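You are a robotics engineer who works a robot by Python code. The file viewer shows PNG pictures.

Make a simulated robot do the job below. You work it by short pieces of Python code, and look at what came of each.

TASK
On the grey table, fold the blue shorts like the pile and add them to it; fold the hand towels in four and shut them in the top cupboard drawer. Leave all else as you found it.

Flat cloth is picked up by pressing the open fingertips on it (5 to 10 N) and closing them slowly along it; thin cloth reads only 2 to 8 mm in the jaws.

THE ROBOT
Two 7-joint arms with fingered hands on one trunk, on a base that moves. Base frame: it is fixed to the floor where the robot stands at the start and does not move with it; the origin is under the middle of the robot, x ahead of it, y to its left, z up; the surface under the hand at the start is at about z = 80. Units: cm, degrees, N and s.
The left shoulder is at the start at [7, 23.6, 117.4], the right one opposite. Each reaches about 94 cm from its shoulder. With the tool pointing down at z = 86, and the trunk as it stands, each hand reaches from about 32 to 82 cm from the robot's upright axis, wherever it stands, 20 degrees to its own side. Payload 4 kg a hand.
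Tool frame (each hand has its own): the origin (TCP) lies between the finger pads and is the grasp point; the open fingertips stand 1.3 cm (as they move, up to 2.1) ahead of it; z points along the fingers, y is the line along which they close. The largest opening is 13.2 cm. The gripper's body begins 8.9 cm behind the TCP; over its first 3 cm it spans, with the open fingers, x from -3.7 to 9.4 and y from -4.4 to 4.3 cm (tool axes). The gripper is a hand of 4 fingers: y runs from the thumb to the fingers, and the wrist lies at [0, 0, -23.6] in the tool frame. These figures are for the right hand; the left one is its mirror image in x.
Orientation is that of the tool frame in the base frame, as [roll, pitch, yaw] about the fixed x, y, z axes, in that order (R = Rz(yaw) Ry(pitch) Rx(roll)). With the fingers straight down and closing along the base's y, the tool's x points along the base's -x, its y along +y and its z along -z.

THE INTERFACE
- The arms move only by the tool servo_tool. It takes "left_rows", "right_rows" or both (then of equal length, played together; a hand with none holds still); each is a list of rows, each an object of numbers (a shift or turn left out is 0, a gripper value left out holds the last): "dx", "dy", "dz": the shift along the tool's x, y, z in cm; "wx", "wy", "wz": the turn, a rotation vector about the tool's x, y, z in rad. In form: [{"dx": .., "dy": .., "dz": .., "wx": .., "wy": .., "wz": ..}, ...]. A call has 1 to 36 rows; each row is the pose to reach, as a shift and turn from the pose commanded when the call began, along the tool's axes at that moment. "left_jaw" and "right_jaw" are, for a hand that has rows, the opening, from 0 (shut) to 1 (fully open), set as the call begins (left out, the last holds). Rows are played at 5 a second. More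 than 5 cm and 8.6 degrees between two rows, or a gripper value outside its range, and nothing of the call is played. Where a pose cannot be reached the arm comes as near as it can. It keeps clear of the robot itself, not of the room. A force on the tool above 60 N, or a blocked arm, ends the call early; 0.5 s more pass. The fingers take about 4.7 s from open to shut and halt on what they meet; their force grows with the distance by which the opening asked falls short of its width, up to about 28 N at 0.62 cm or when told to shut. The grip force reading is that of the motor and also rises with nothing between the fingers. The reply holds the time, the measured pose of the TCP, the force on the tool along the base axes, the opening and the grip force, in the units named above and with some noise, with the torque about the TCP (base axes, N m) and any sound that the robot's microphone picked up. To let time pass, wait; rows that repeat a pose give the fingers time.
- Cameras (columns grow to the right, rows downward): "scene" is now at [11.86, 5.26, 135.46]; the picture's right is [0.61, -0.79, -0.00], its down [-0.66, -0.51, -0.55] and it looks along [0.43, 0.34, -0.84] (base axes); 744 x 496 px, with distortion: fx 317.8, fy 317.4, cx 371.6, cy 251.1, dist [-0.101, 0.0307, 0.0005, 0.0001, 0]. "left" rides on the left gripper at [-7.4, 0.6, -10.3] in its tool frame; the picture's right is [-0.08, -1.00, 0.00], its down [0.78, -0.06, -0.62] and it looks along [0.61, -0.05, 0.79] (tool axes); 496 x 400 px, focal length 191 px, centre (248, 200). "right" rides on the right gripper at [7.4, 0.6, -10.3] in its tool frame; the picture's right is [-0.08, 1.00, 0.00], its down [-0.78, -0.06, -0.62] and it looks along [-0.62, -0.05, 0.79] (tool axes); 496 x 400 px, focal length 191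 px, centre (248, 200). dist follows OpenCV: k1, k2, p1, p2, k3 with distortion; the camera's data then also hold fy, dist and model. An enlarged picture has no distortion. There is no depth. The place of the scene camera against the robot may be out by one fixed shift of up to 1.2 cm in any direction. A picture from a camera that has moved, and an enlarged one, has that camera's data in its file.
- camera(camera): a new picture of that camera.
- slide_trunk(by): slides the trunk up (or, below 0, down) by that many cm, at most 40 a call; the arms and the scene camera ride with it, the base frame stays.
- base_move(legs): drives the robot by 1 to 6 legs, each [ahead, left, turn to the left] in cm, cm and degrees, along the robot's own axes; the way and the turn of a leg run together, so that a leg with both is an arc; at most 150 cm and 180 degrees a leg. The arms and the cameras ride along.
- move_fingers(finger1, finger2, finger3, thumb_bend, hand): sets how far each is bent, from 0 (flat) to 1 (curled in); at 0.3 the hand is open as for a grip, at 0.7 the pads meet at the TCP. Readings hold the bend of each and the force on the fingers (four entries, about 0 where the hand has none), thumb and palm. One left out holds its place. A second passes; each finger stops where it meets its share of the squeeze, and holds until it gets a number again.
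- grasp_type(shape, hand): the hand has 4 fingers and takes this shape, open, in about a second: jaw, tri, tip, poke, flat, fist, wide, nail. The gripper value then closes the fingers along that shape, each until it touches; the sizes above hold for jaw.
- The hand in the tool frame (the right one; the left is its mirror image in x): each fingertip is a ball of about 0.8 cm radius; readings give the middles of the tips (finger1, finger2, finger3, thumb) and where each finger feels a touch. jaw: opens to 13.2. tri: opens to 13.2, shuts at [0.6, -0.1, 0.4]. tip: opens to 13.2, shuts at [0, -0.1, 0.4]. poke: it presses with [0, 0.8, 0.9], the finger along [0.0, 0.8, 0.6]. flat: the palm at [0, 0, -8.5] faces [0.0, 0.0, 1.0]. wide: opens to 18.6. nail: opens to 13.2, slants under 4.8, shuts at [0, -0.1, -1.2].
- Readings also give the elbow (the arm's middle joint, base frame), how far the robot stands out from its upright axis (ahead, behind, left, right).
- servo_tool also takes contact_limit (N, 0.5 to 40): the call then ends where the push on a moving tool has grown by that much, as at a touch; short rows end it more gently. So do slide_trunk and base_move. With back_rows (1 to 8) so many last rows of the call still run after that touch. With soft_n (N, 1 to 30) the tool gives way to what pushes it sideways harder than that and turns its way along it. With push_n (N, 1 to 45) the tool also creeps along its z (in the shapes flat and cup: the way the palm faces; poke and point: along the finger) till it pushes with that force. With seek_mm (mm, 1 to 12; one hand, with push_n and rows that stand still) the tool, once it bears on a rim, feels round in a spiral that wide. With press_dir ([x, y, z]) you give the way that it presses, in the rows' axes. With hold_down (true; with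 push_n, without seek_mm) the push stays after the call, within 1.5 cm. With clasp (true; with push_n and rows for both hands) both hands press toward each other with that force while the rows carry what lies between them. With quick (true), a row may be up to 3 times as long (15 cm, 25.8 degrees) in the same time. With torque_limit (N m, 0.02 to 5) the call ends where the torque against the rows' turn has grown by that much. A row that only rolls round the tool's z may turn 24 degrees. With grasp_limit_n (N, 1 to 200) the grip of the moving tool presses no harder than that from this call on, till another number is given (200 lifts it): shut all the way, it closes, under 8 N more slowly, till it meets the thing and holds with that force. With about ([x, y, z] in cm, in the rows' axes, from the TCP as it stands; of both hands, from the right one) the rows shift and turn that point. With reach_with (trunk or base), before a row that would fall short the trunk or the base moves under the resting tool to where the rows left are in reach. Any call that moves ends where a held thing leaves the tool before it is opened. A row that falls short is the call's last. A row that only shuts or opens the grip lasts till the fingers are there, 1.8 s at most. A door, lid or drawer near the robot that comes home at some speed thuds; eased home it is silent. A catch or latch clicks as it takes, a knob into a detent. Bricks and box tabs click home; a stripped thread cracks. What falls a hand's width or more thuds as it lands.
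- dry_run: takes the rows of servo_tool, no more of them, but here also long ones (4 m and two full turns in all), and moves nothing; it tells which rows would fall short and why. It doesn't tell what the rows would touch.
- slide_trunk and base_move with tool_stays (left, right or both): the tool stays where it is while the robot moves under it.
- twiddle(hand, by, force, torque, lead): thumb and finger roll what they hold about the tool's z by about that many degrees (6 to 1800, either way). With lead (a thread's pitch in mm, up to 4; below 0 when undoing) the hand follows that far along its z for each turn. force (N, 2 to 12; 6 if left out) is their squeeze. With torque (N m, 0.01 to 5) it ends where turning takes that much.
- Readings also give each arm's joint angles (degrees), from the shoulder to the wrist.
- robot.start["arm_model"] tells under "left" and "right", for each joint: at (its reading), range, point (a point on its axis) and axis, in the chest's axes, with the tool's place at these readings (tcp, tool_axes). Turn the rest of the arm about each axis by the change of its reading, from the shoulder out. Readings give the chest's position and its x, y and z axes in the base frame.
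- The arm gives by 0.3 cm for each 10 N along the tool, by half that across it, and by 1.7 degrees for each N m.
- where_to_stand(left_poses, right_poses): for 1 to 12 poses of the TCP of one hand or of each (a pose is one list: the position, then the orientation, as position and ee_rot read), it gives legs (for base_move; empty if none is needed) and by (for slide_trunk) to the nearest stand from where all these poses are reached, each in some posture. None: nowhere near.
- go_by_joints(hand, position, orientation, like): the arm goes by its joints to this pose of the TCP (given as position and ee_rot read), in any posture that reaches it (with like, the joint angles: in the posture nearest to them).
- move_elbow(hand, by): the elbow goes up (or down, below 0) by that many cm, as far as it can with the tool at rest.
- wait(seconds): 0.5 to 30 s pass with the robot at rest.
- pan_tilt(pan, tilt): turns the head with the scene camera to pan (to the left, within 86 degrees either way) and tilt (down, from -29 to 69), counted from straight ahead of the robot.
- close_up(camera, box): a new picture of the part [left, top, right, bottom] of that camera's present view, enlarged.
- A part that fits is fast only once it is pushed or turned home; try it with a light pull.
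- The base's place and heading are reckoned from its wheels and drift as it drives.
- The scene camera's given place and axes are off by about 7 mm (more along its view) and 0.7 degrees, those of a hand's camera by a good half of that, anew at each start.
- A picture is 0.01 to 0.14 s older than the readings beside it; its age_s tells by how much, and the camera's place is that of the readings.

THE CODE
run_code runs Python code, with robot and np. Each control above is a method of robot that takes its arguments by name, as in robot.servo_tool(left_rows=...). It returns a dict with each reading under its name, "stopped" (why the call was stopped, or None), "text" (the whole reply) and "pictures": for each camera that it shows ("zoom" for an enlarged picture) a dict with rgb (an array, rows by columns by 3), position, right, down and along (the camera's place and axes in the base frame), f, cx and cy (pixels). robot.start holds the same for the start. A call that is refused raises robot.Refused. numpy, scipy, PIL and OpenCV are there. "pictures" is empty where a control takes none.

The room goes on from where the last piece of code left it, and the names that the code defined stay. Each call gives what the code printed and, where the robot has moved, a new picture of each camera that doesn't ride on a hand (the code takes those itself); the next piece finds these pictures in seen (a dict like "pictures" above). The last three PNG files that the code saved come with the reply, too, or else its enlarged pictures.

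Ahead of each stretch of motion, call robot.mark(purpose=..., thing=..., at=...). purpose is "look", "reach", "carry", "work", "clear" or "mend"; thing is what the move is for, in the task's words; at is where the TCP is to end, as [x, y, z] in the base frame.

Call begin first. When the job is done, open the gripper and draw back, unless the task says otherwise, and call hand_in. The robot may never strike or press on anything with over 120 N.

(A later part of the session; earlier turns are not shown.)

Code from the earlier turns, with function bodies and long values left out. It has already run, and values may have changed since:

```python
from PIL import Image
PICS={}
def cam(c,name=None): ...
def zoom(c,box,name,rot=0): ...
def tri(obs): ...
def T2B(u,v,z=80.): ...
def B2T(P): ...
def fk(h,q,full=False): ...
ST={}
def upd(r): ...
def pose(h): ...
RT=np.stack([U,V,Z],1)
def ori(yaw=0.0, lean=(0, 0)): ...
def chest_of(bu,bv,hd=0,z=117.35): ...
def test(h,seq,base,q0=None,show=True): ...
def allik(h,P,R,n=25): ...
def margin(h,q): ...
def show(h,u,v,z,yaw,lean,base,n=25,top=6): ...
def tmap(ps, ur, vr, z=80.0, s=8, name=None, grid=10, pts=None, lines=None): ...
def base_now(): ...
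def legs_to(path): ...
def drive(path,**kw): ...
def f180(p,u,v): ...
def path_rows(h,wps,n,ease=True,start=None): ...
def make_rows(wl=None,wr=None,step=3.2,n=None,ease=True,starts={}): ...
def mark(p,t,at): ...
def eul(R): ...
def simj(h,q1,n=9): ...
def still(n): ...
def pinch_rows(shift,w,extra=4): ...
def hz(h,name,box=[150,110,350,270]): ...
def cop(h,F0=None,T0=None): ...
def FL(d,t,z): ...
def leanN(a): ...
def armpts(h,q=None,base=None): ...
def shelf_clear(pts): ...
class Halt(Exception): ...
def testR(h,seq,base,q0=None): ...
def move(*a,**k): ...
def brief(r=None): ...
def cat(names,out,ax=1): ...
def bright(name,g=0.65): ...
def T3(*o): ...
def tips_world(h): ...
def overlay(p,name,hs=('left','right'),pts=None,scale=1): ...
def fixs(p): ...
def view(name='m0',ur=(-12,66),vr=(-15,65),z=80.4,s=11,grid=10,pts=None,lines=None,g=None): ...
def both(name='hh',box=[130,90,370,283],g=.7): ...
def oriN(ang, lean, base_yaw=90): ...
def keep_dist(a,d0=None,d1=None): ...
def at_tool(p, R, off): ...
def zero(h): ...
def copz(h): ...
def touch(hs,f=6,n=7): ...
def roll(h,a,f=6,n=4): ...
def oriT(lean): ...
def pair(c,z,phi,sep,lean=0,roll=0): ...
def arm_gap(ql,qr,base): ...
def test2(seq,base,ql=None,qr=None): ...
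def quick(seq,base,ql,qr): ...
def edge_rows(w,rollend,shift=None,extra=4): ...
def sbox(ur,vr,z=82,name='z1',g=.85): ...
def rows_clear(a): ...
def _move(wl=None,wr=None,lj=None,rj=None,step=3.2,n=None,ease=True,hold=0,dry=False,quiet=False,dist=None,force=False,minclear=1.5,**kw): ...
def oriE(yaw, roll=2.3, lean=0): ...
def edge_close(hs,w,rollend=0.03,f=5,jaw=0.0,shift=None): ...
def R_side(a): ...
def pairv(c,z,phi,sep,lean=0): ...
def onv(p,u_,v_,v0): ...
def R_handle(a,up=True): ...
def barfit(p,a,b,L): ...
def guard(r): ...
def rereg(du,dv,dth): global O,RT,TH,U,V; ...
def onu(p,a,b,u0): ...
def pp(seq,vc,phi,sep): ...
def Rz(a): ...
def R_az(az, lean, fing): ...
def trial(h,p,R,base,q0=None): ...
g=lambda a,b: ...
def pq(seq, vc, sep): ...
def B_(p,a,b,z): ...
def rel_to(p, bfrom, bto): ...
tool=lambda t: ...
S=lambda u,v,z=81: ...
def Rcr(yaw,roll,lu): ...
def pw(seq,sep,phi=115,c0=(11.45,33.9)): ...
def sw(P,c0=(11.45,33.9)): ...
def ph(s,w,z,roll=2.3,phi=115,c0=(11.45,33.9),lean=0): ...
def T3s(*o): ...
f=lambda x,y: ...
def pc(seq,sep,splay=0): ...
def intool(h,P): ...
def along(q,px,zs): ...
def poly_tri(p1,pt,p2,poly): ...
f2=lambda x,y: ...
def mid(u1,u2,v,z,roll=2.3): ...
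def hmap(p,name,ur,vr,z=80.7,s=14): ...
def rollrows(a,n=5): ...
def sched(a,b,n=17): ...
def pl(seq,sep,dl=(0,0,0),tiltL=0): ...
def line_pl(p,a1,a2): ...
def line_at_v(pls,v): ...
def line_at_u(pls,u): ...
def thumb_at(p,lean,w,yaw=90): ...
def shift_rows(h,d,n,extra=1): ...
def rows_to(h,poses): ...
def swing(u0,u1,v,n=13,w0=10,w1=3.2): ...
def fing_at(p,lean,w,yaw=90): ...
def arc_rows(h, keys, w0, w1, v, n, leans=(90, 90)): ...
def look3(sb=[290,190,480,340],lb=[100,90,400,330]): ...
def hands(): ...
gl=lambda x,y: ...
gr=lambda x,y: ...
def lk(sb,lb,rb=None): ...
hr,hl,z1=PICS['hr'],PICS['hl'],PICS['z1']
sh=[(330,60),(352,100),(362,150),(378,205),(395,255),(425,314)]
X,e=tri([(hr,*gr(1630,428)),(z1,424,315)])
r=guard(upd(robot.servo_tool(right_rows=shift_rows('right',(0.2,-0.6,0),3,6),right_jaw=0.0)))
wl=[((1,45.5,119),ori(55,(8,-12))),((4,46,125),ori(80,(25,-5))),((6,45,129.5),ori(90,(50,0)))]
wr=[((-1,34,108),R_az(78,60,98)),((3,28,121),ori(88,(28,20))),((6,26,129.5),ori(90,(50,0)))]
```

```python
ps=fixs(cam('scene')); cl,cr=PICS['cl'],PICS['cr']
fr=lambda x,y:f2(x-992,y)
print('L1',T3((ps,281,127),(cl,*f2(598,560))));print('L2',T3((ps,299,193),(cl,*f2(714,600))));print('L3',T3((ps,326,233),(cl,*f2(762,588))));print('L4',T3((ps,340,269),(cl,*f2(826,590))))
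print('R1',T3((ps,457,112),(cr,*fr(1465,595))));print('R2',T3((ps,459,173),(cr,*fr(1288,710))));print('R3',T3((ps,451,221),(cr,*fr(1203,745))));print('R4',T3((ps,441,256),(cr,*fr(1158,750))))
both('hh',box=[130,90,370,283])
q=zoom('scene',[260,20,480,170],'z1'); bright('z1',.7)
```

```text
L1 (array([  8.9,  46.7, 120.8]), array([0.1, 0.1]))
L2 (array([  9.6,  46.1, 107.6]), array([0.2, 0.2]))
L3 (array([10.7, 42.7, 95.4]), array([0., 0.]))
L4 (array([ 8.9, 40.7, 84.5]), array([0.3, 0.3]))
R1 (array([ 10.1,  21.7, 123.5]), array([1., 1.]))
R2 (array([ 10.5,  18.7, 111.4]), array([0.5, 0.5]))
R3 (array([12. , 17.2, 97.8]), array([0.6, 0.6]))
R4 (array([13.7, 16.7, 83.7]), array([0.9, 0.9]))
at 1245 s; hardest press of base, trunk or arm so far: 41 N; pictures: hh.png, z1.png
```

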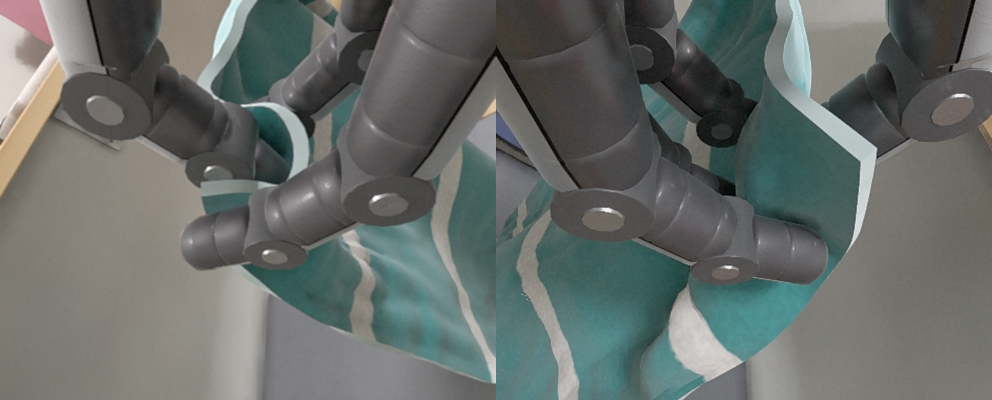

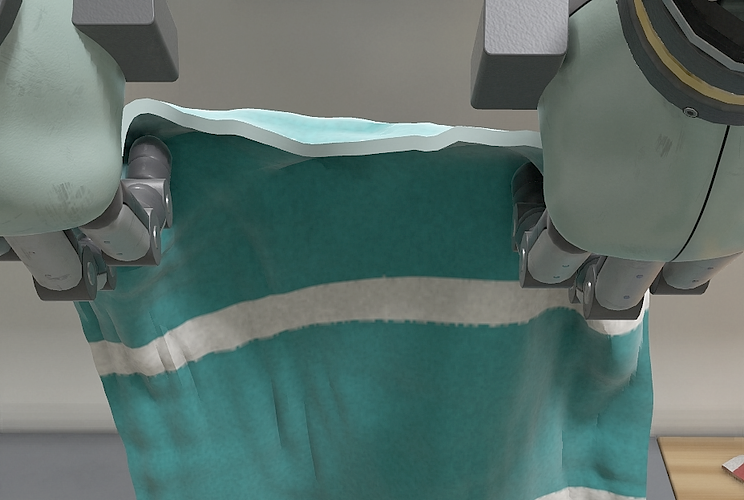

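```python
S=[(-1,129,47,0,2.2),(-6.5,127.5,42,0,2.2),(-7.5,122,32,0,2.2),(-7,116,24,0,2.2),(4,112,32,.4,2.1),(15.2,109.7,42,.9,2.0),(25.8,110.3,46,.7,2.1),(32.1,100.2,38,.2,2.2)]
a=pq(S,36.0,18.2)
move(**a,step=3.0,dry=True)
mark('work','teal hand towel',(32,36,101))
move(**a,step=3.0)
view('m0',ur=(-5,45),vr=(10,62),s=16,grid=5,g=.7)
hands()
```

```text
dry 26 shelf 11.4 ['every row is in reach']
t 1250.9 base [-47.1  35.8  -0.8] chest z 126.6
  left [ 32.3  45.2 102.4] z [ 0.62 -0.   -0.79] y [-0.79 -0.   -0.62] w 0.0 gf 28.3 F [-2.2 -7.5 -1.2] q [ 109   14 -123   72  -49   -8  -28] shelf 12
  right [ 32.1  27.1 100.3] z [ 0.62 -0.   -0.79] y [-0.79 -0.01 -0.62] w 0.0 gf 27.9 F [0.5 7.6 0.9] q [ 106   10 -122   70  -48   -9  -28] shelf 14
at 1252 s; hardest press of base, trunk or arm so far: 41 N; pictures: scene, m0.png, hh.png
```

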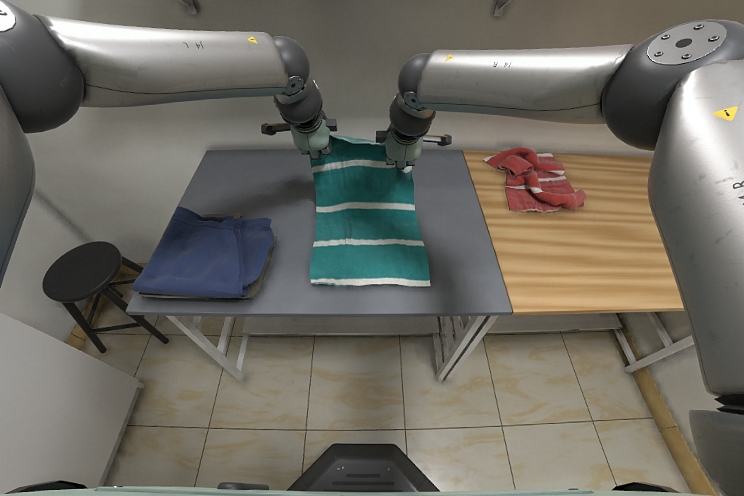

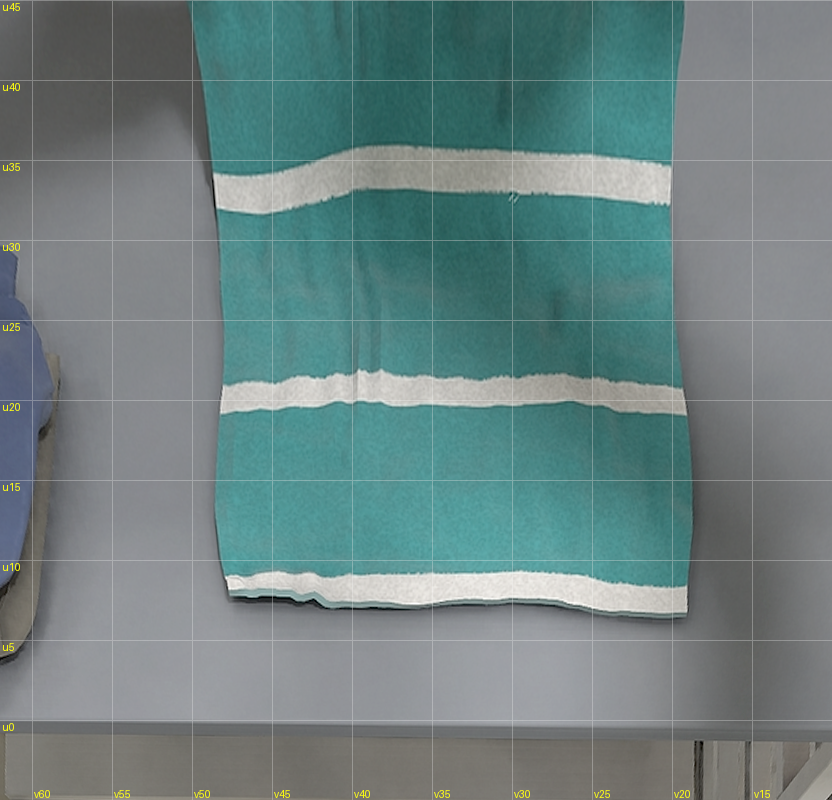

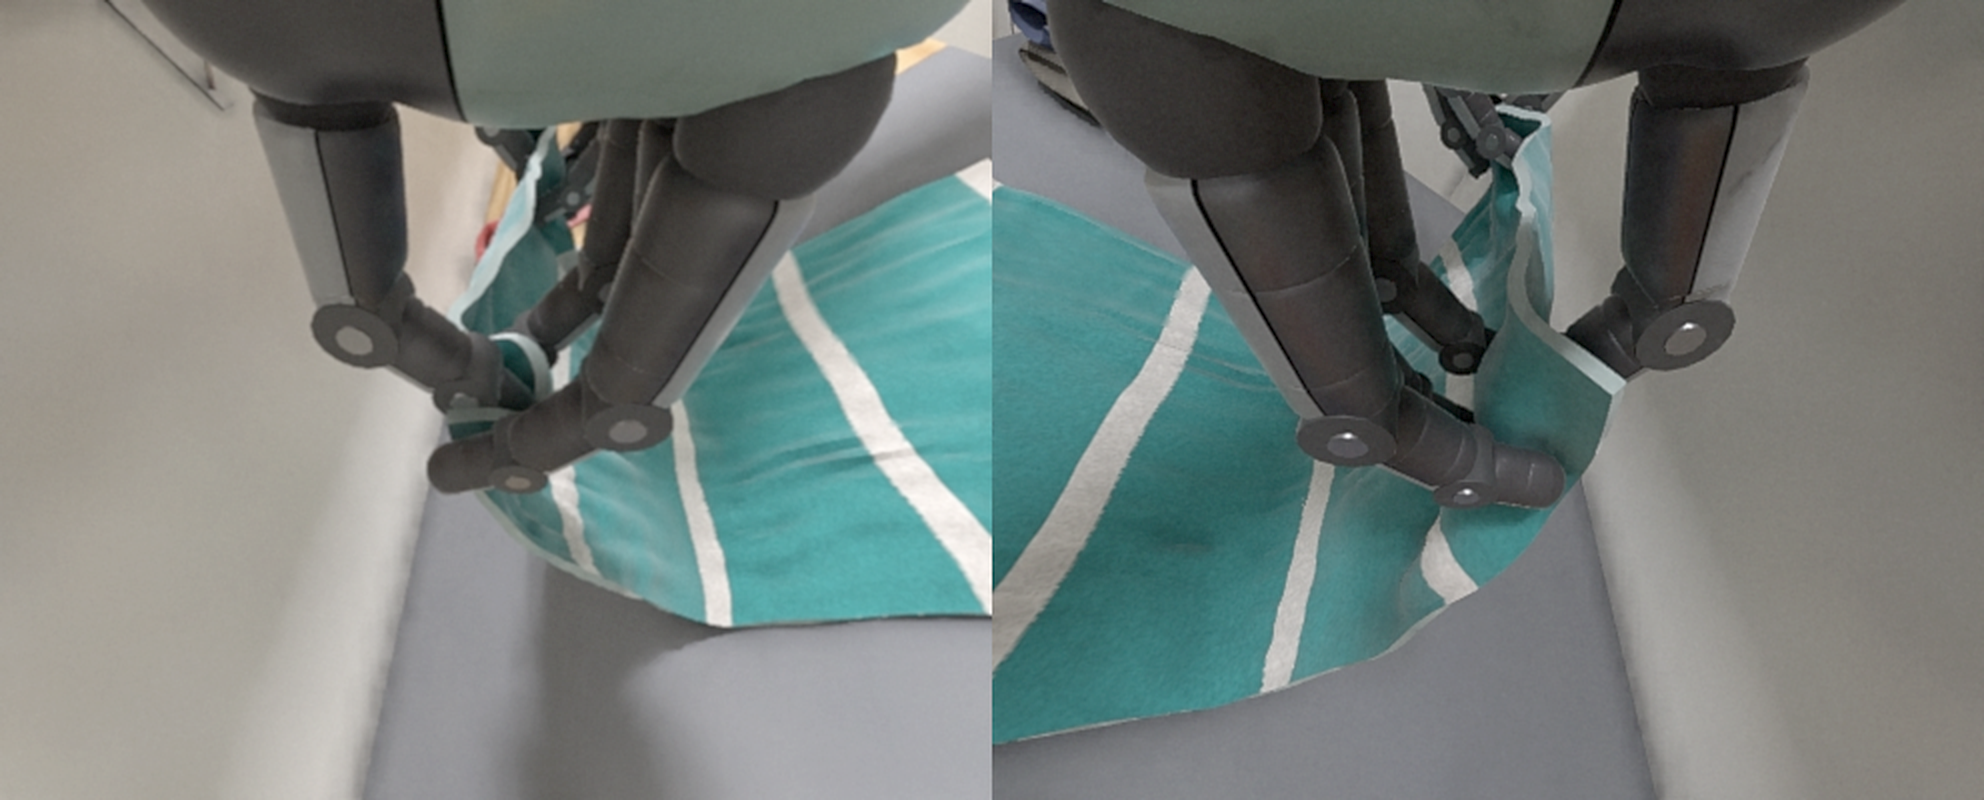

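```python
q=fixs(zoom('scene',[290,120,440,220],'z1')); PICS['z1']=q; bright('z1',.7)
```

```text
at 1252 s; hardest press of base, trunk or arm so far: 41 N; pictures: z1.png
```

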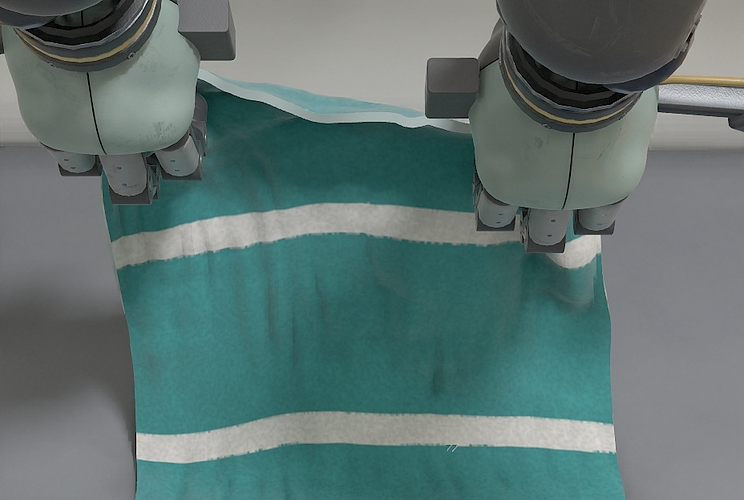

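```python
z1=PICS['z1']; cl,cr=PICS['cl'],PICS['cr']
print('L1',T3((z1,114,255),(cl,*f2(585,570))));print('L2',T3((z1,137,447),(cl,*f2(718,625))))
print('R1',T3((z1,600,247),(cr,*fr(1460,595))));print('R2',T3((z1,614,438),(cr,*fr(1276,690))))
for u0 in (33,34,35): print(onu(z1,114,255,u0),onu(z1,600,247,u0),onu(z1,350,218,u0))
```

```text
L1 (array([33.4, 48. , 94. ]), array([0., 0.]))
L2 (array([31.2, 48.2, 82.1]), array([0., 0.]))
R1 (array([35. , 22.6, 93.7]), array([0.7, 0.7]))
R2 (array([32.3, 20.6, 81.6]), array([0.2, 0.2]))
[33.  47.9 94.3] [33.  22.5 94.7] [33.  35.6 96.5]
[34.  48.1 93.5] [34.  22.3 93.9] [34.  35.6 95.8]
[35.  48.3 92.8] [35.  22.2 93.1] [35.  35.6 95.1]
at 1252 s; hardest press of base, trunk or arm so far: 41 N; pictures: none, as the robot has not moved
```

```python
R=lambda l:ori(90,(l,0))
wl=[((24,44.0,95.6),R(37)),((16,43.0,88.4),R(36)),((11.0,42.8,83.8),R(35))]
wr=[((24.8,26.3,94.4),R(37)),((17.6,25.4,88.0),R(36)),((12.9,25.3,83.8),R(35))]
move(wl=wl,wr=wr,step=2.4,dry=True)
mark('work','teal hand towel',(12,34,83.8))
move(wl=wl,wr=wr,step=2.4)
view('m0',ur=(-2,40),vr=(12,56),s=19,grid=5,g=.7,z=80.8)
hands()
```

```text
dry 14 shelf 13.0 ['every row is in reach']
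t 1255.2 base [-47.1  35.8  -0.8] chest z 126.7
  left [11.1 42.8 83.9] z [ 0.58  0.01 -0.82] y [-0.82 -0.01 -0.58] w 0.0 gf 28.5 F [-0.8 -3.2  0. ] q [  93   17 -124  104  -54  -40   -4] shelf 31
  right [13.  25.1 83.8] z [ 0.57 -0.   -0.82] y [-0.82  0.   -0.58] w 0.0 gf 27.4 F [-0.3  2.9  0.2] q [  94   21 -125  103  -48  -38  -14] shelf 32
at 1255 s; hardest press of base, trunk or arm so far: 41 N; pictures: scene, m0.png, hh.png
```

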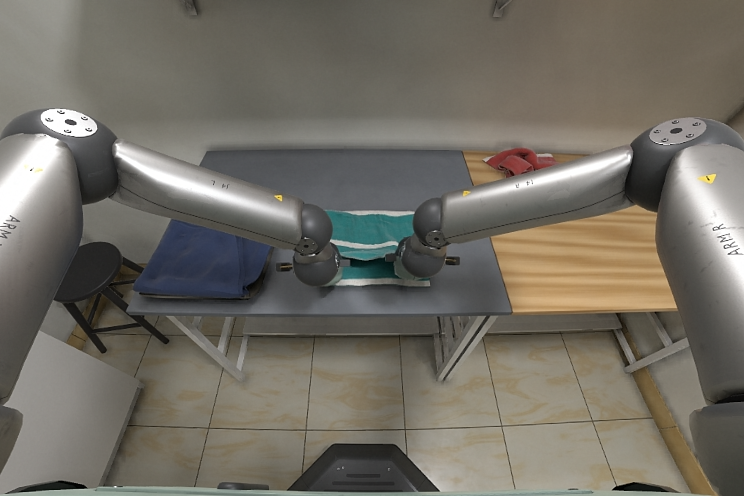

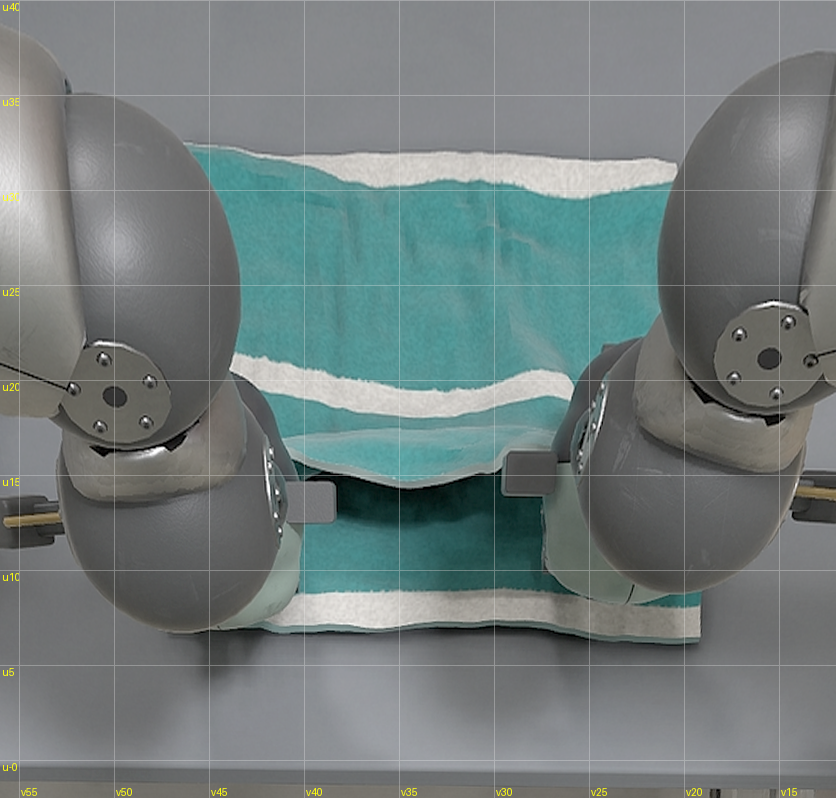

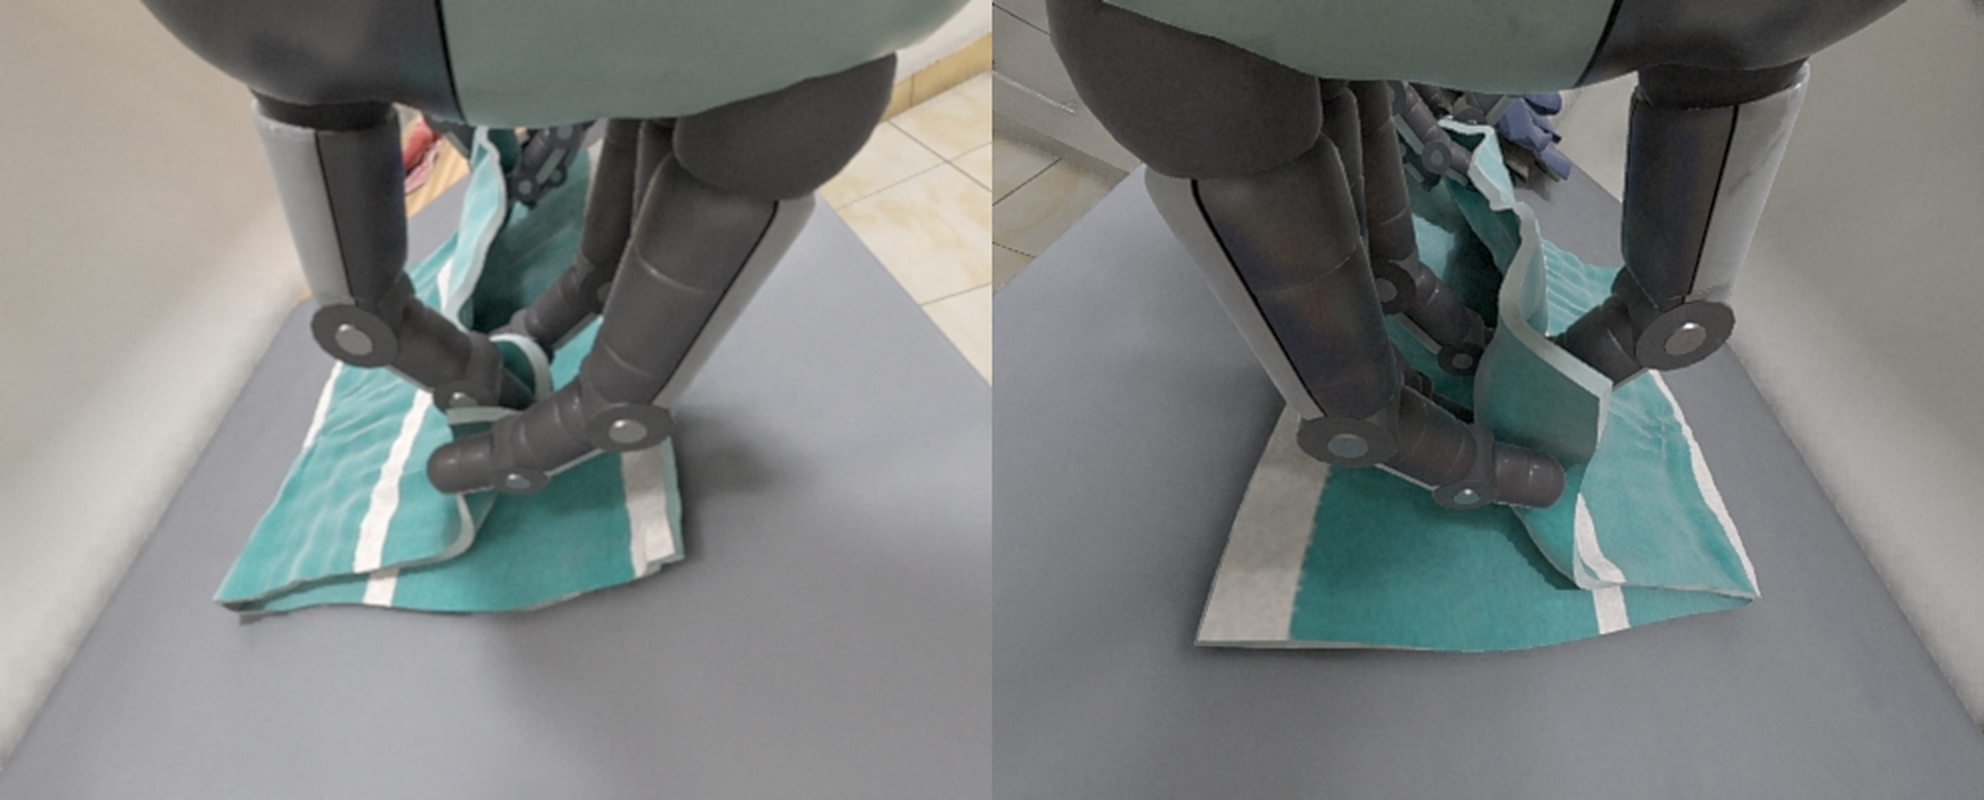

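```python
mark('clear','teal hand towel',(5,34,84))
r=guard(upd(robot.move_fingers(thumb_bend=0.56,hand='right'))); print(ST['right_fingertips'],ST['right_bend'])
r=guard(upd(robot.move_fingers(thumb_bend=0.56,hand='left'))); brief(r); print(ST['left_fingertips'],ST['left_bend'])
both('hh',box=[130,70,370,263])
im=Image.open('hh.png'); im.resize((1984,800),Image.LANCZOS).save('hh.png')
```

```text
[[2.25, -0.97, -0.21], [-0.04, -1.15, -0.28], [-2.24, -1.39, -0.13], [0.03, -3.12, 0.42]] [0.78, 0.79, 0.8, 0.57]
t 1257.3 base [-47.1  35.8  -0.8] chest z 126.7
  left [11.1 43.  83.8] z [ 0.58  0.01 -0.82] y [-0.82 -0.01 -0.58] w 1.52 gf 0.1 F [-1.1 -0.  -0.2] q [  93   17 -125  104  -54  -40   -4] shelf 31
  right [12.9 25.  83.6] z [ 0.57 -0.   -0.82] y [-0.82  0.01 -0.57] w 1.82 gf 0.0 F [-0.4 -0.5  0.4] q [  93   21 -125  103  -48  -39  -14] shelf 32
[[-2.37, -1.38, -0.09], [-0.01, -1.07, -0.28], [2.31, -1.38, -0.28], [-0.02, -3.22, 0.39]] [0.79, 0.79, 0.8, 0.56]
at 1257 s; hardest press of base, trunk or arm so far: 41 N; pictures: scene, hh.png
```

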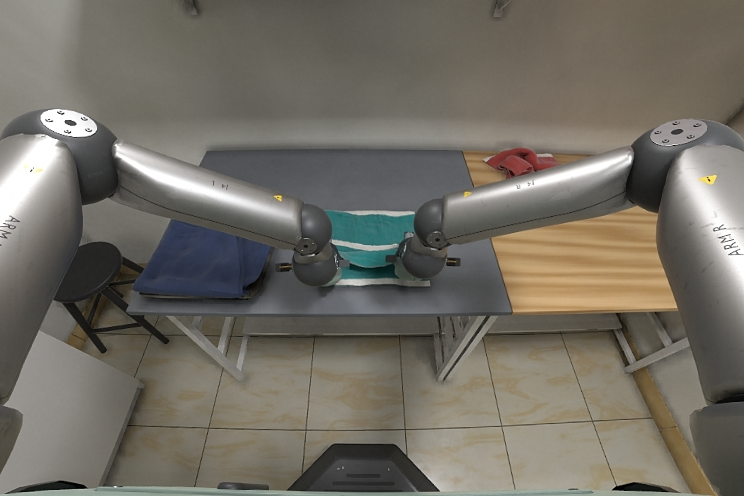

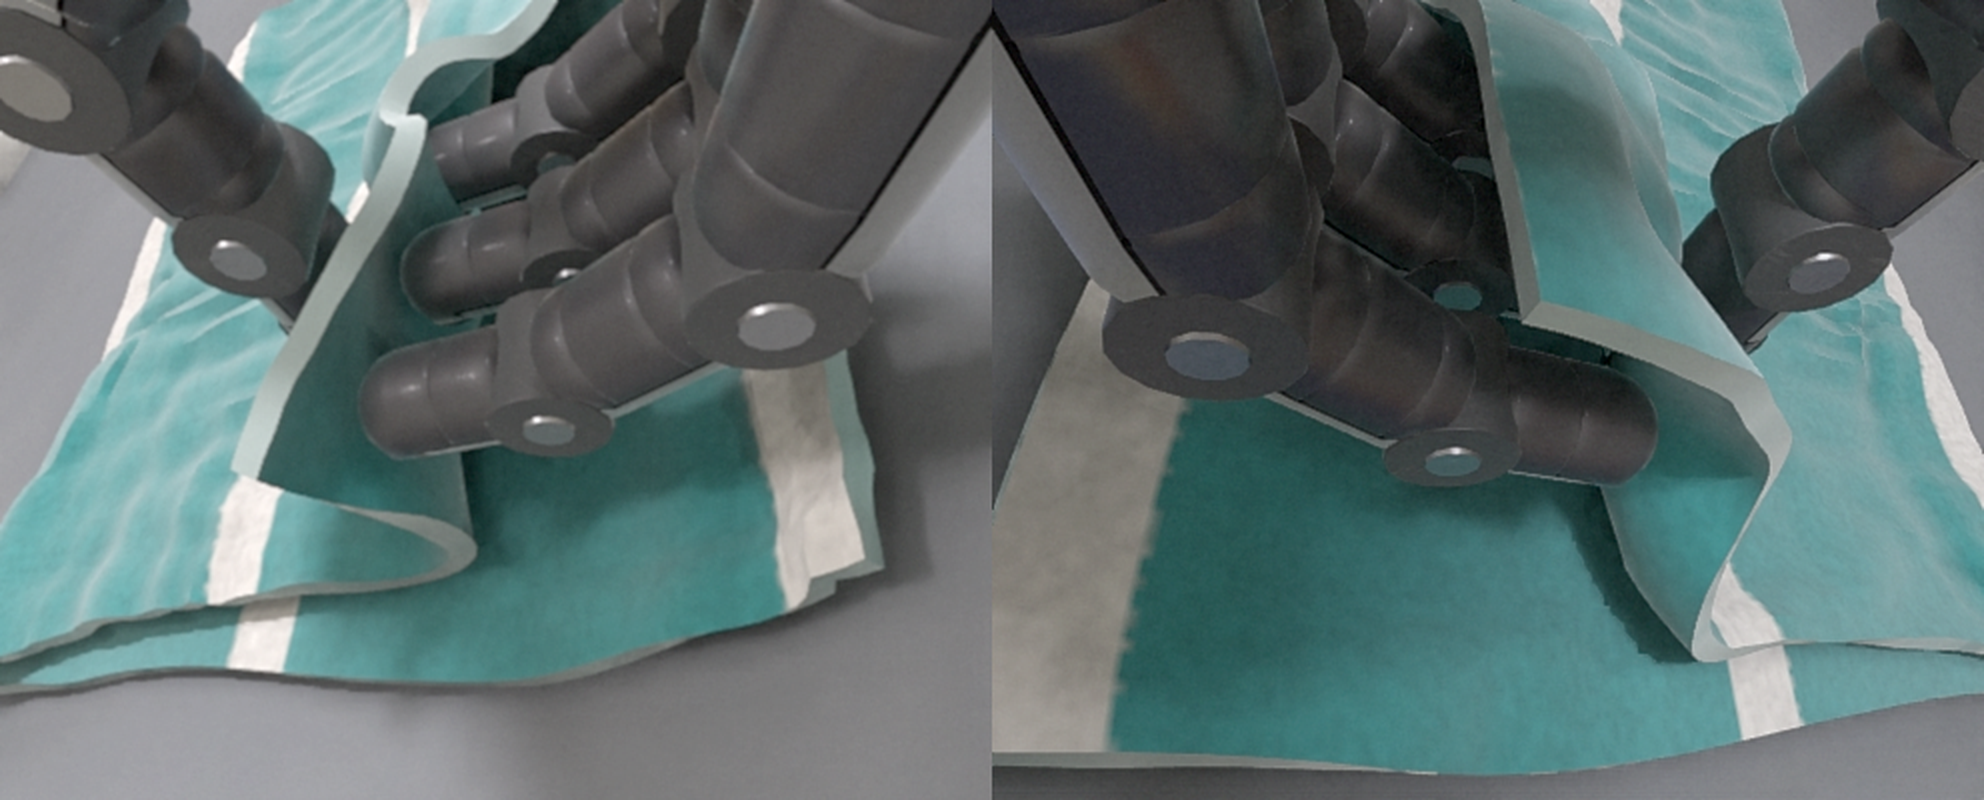

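```python
wl=[((7,43.3,83.8),R(34)),((2.5,43.6,85.0),R(28))]
wr=[((8.8,24.7,83.7),R(34)),((3.5,24.4,85.0),R(28))]
move(wl=wl,wr=wr,lj=0.28,rj=0.28,step=1.1)
view('m0',ur=(-2,40),vr=(12,56),s=19,grid=5,g=.7,z=80.8)
hands()
```

```text
t 1259.9 base [-47.1  35.8  -0.8] chest z 126.6
  left [ 2.5 43.6 85. ] z [ 0.46 -0.   -0.89] y [-0.89 -0.   -0.46] w 3.56 gf 0.0 F [-1.   0.6 -0.4] q [  95   19 -122  118  -64  -37    7] shelf 31
  right [ 3.5 24.4 85. ] z [ 0.47  0.01 -0.88] y [-0.88 -0.   -0.47] w 3.6 gf 0.1 F [-0.4 -0.6  0.5] q [  95   24 -123  118  -60  -38   -1] shelf 33
at 1260 s; hardest press of base, trunk or arm so far: 41 N; pictures: scene, m0.png, hh.png
```

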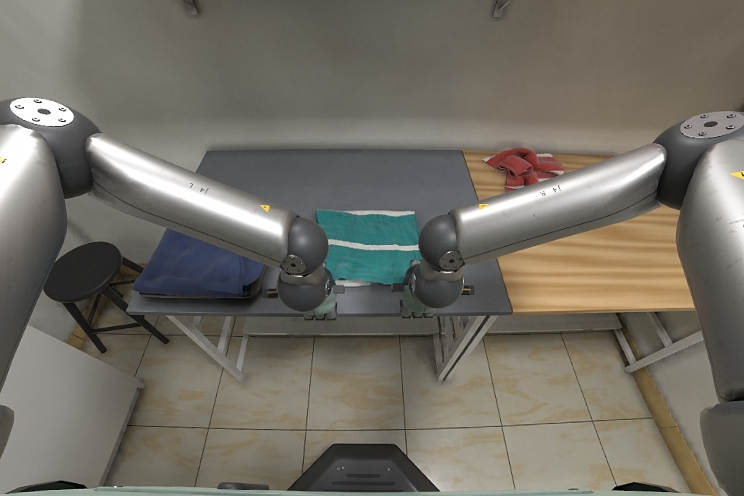

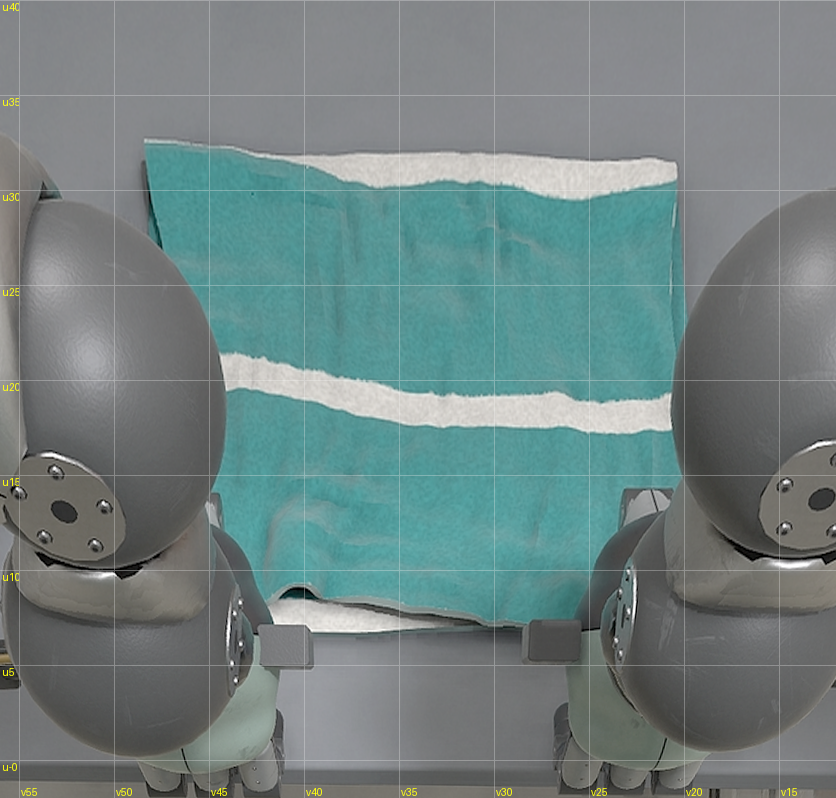

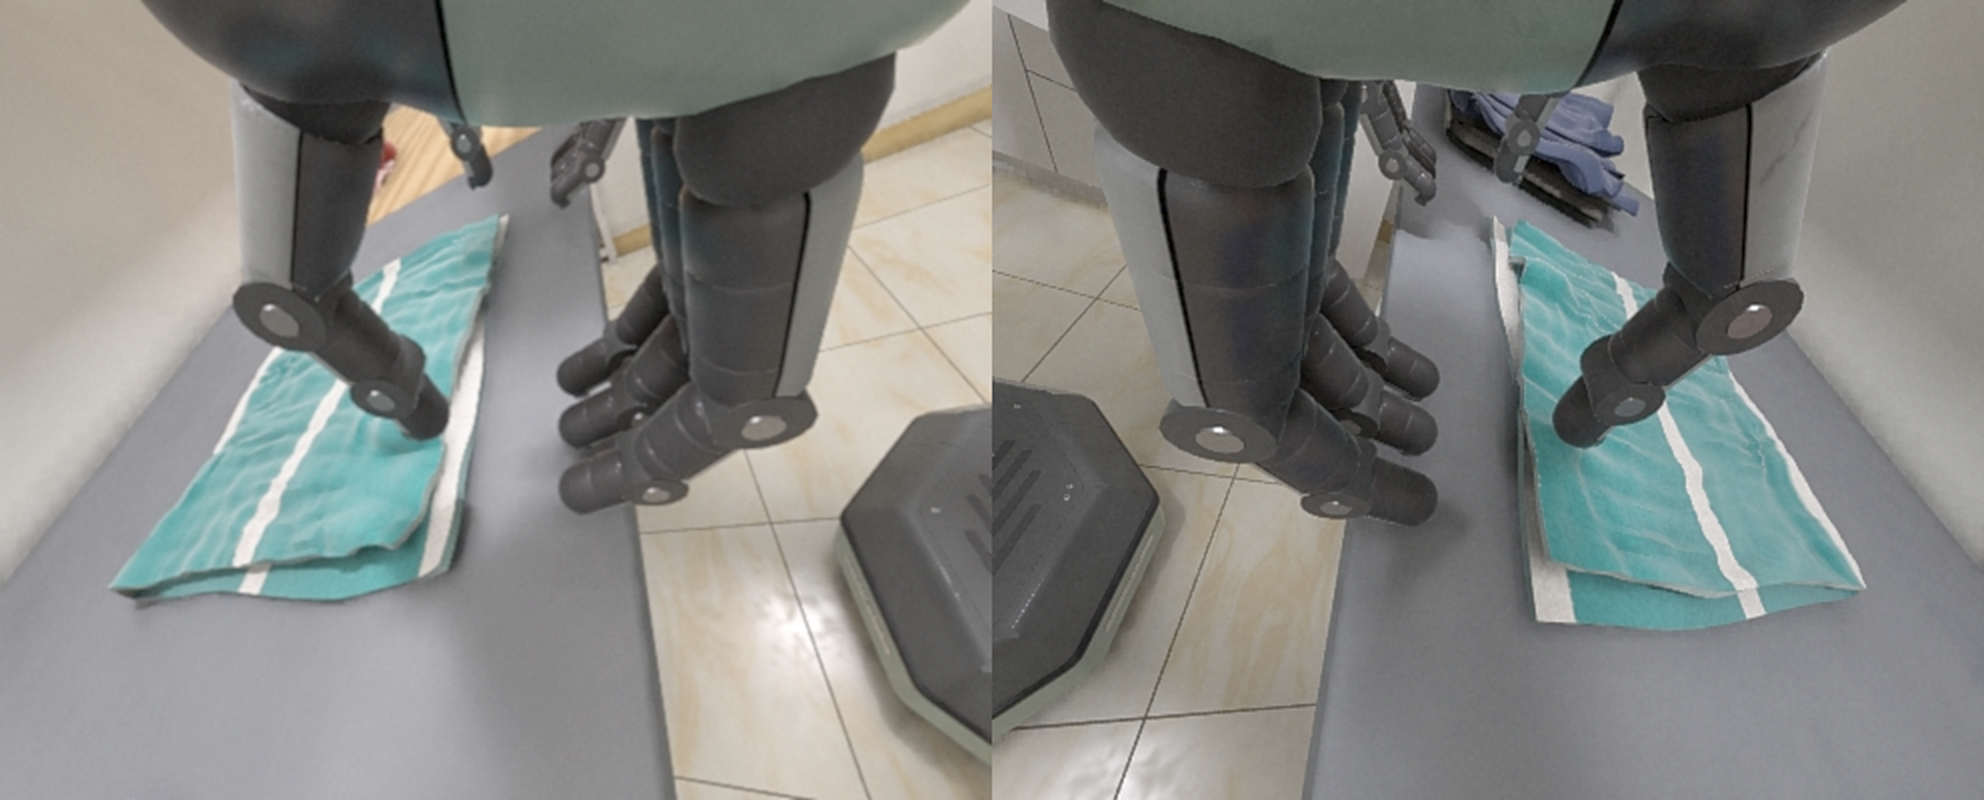

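```python
a=pc([(2.5,33.5,89,96,20),(4,30,94,122,8),(6.7,24.2,95,154.2,0)],18.6)
move(**a,step=2.6,dry=True)
print(legs_to([(-36.5,21,25)]))
mark('reach','teal hand towel',(17,34,95))
move(**a,step=2.6,lj=0.5,rj=0.56)
drive([(-36.5,21,25)],contact_limit=20)
r=upd(robot.pan_tilt(pan=-10,tilt=55))
view('m0',ur=(-5,42),vr=(-5,58),s=14,grid=5,g=.7,z=80.5)
hands()
```

```text
dry 18 shelf 14.8 ['every row is in reach']
[[7.305503326638553, -16.843001802503228, 25.8]]
t 1264.7 base [-47.1  35.8  -0.8] chest z 126.7
  left [-1.7 28.3 95. ] z [ 0. -0. -1.] y [-0.44 -0.9   0.  ] w 6.53 gf 0.1 F [-0.5 -0.1 -0.5] q [ 107   -1 -110   96  -68   14   72] shelf 30
  right [15.1 20.1 95. ] z [-0. -0. -1.] y [-0.44 -0.9   0.01] w 7.36 gf 0.1 F [-0.6 -1.   0.4] q [ 109   16 -126   77  -64   24  -95] shelf 15
t 1269.0 base [-36.5  20.6  24.7] chest z 126.7
  left [ 7.8 33.7 95. ] z [ 0. -0. -1.] y [-0.01 -1.   -0.  ] w 6.53 gf 0.2 F [-0.2 -0.6 -0.8] q [ 107   -1 -110   96  -68   14   72] shelf 21
  right [26.5 33.5 95. ] z [-0.   -0.01 -1.  ] y [-0.01 -1.    0.01] w 7.36 gf 0.0 F [ 0.1 -0.8  0.3] q [ 109   16 -126   77  -64   24  -95] shelf 5
at 1270 s; hardest press of base, trunk or arm so far: 41 N; pictures: scene, m0.png, hh.png
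```

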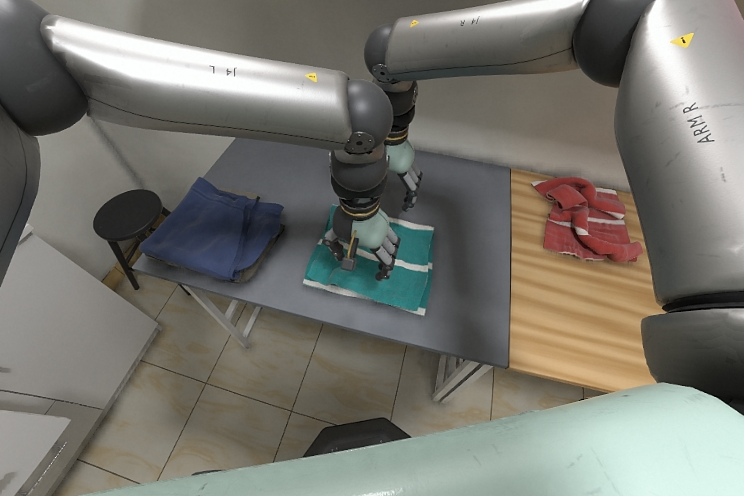

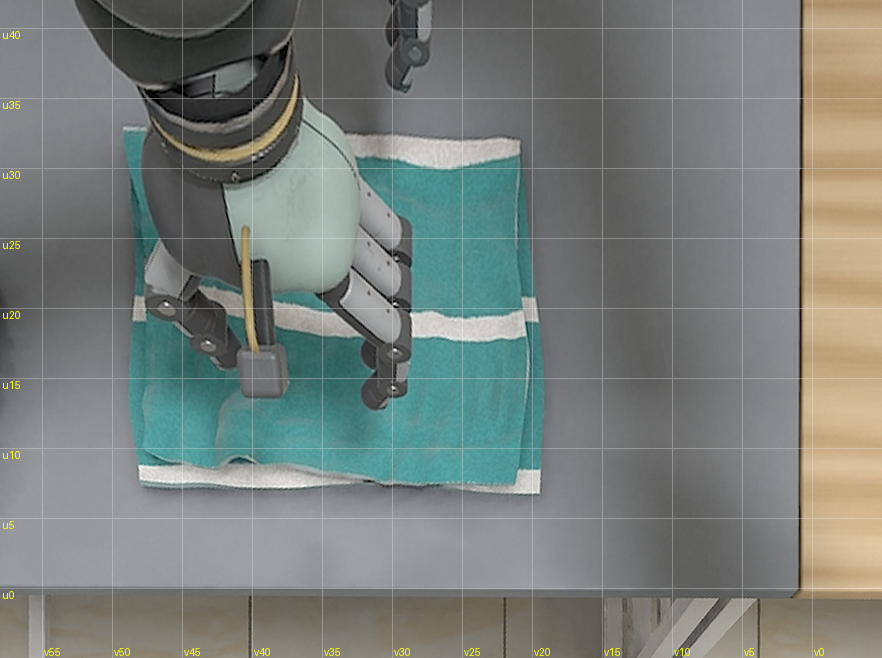

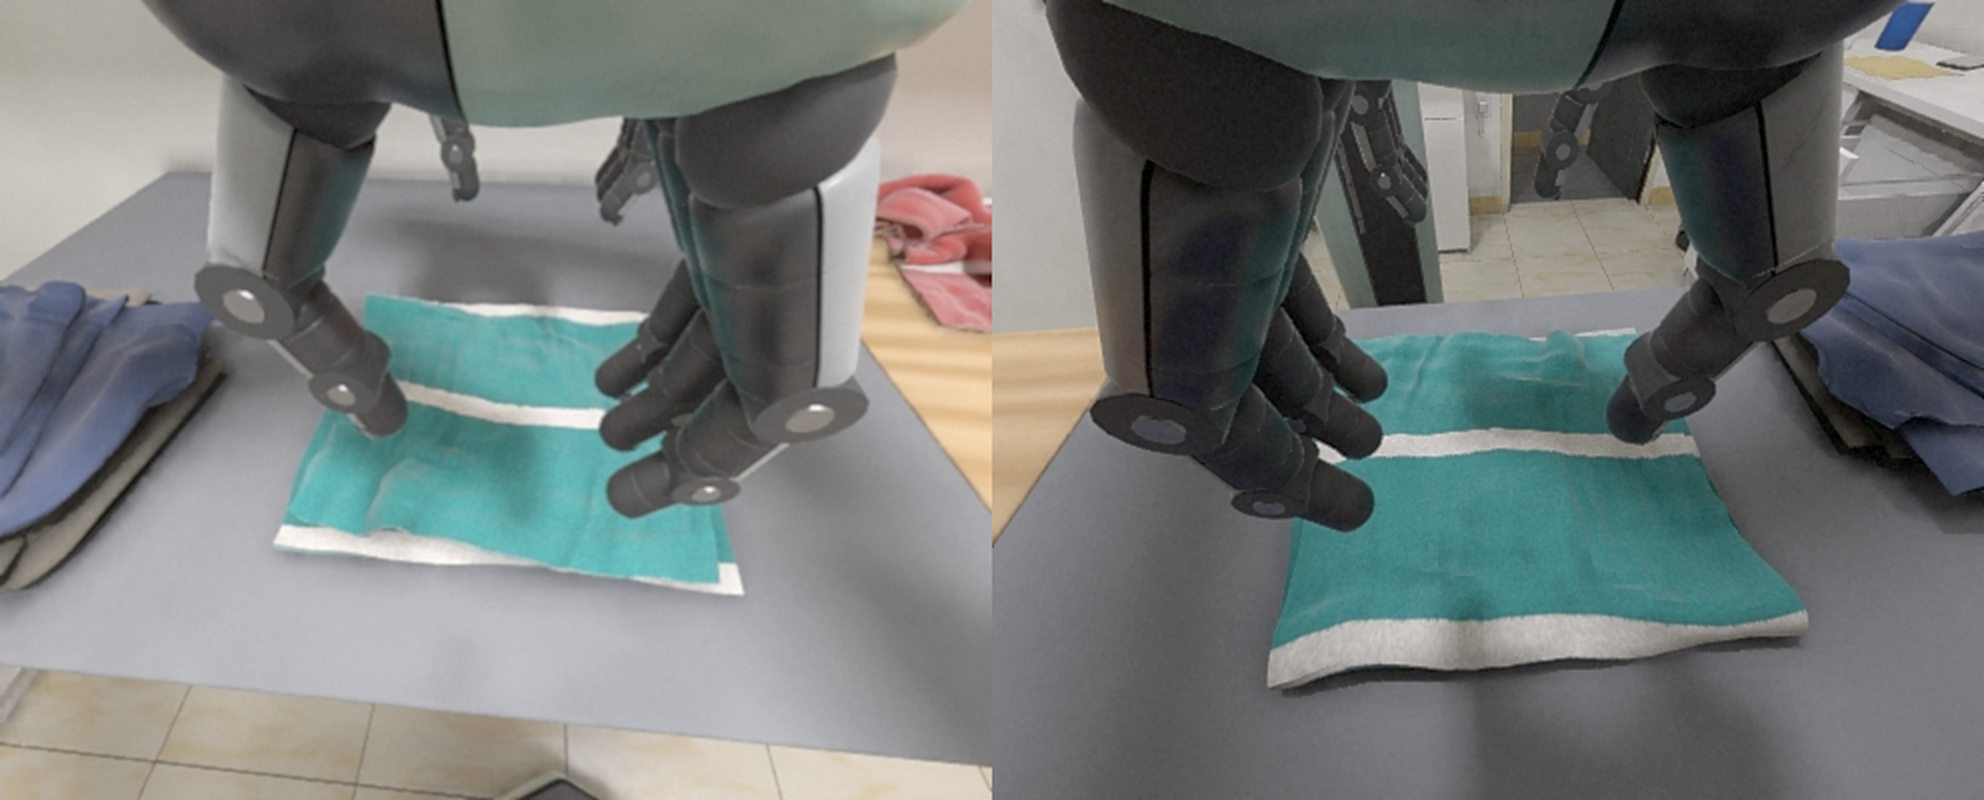

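```python
wl=[((8.2,34,87),Rcr(180,1,6))]
wr=[((24.2,34.0,88),oriE(180,7)),((24.0,34.0,83.8),oriE(180,10))]
mark('reach','teal hand towel',(24,34,83.3))
move(wl=wl,wr=wr,step=2.2)
zero('right')
mark('work','teal hand towel',(26.4,34,83.2))
r=guard(upd(robot.servo_tool(right_rows=still(5)+shift_rows('right',(2.4,0,0),6,1),push_n=3.5))); brief(r)
view('m0',ur=(0,40),vr=(12,56),s=18,grid=5,g=.7,z=80.5)
hands()
```

```text
t 1272.1 base [-36.5  20.6  24.7] chest z 126.7
  left [ 8.3 34.  87. ] z [ 0.1   0.02 -0.99] y [-0.   -1.   -0.02] w 6.53 gf 0.0 F [-0.3 -0.1 -0.6] q [  99   -2 -116   96  -63    0   73] shelf 24
  right [24.  33.9 83.8] z [ 0.    0.17 -0.99] y [-0.   -0.99 -0.17] w 7.36 gf 0.2 F [-0.  -0.9  0.5] q [  97   24 -124   83  -49   10  -94] shelf 10
t 1274.9 base [-36.5  20.6  24.7] chest z 126.7
  left [ 8.2 34.  87. ] z [ 0.1   0.02 -0.99] y [-0.   -1.   -0.02] w 6.53 gf 0.1 F [-0.4 -0.2 -0.5] q [  99   -2 -116   96  -63    0   73] shelf 24
  right [26.4 34.2 82.7] z [ 0.    0.17 -0.99] y [-0.01 -0.99 -0.17] w 7.36 gf 0.1 F [-2.  -0.8  2.4] q [  95   22 -125   76  -48   13  -97] shelf 11
at 1275 s; hardest press of base, trunk or arm so far: 41 N; pictures: scene, m0.png, hh.png
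```

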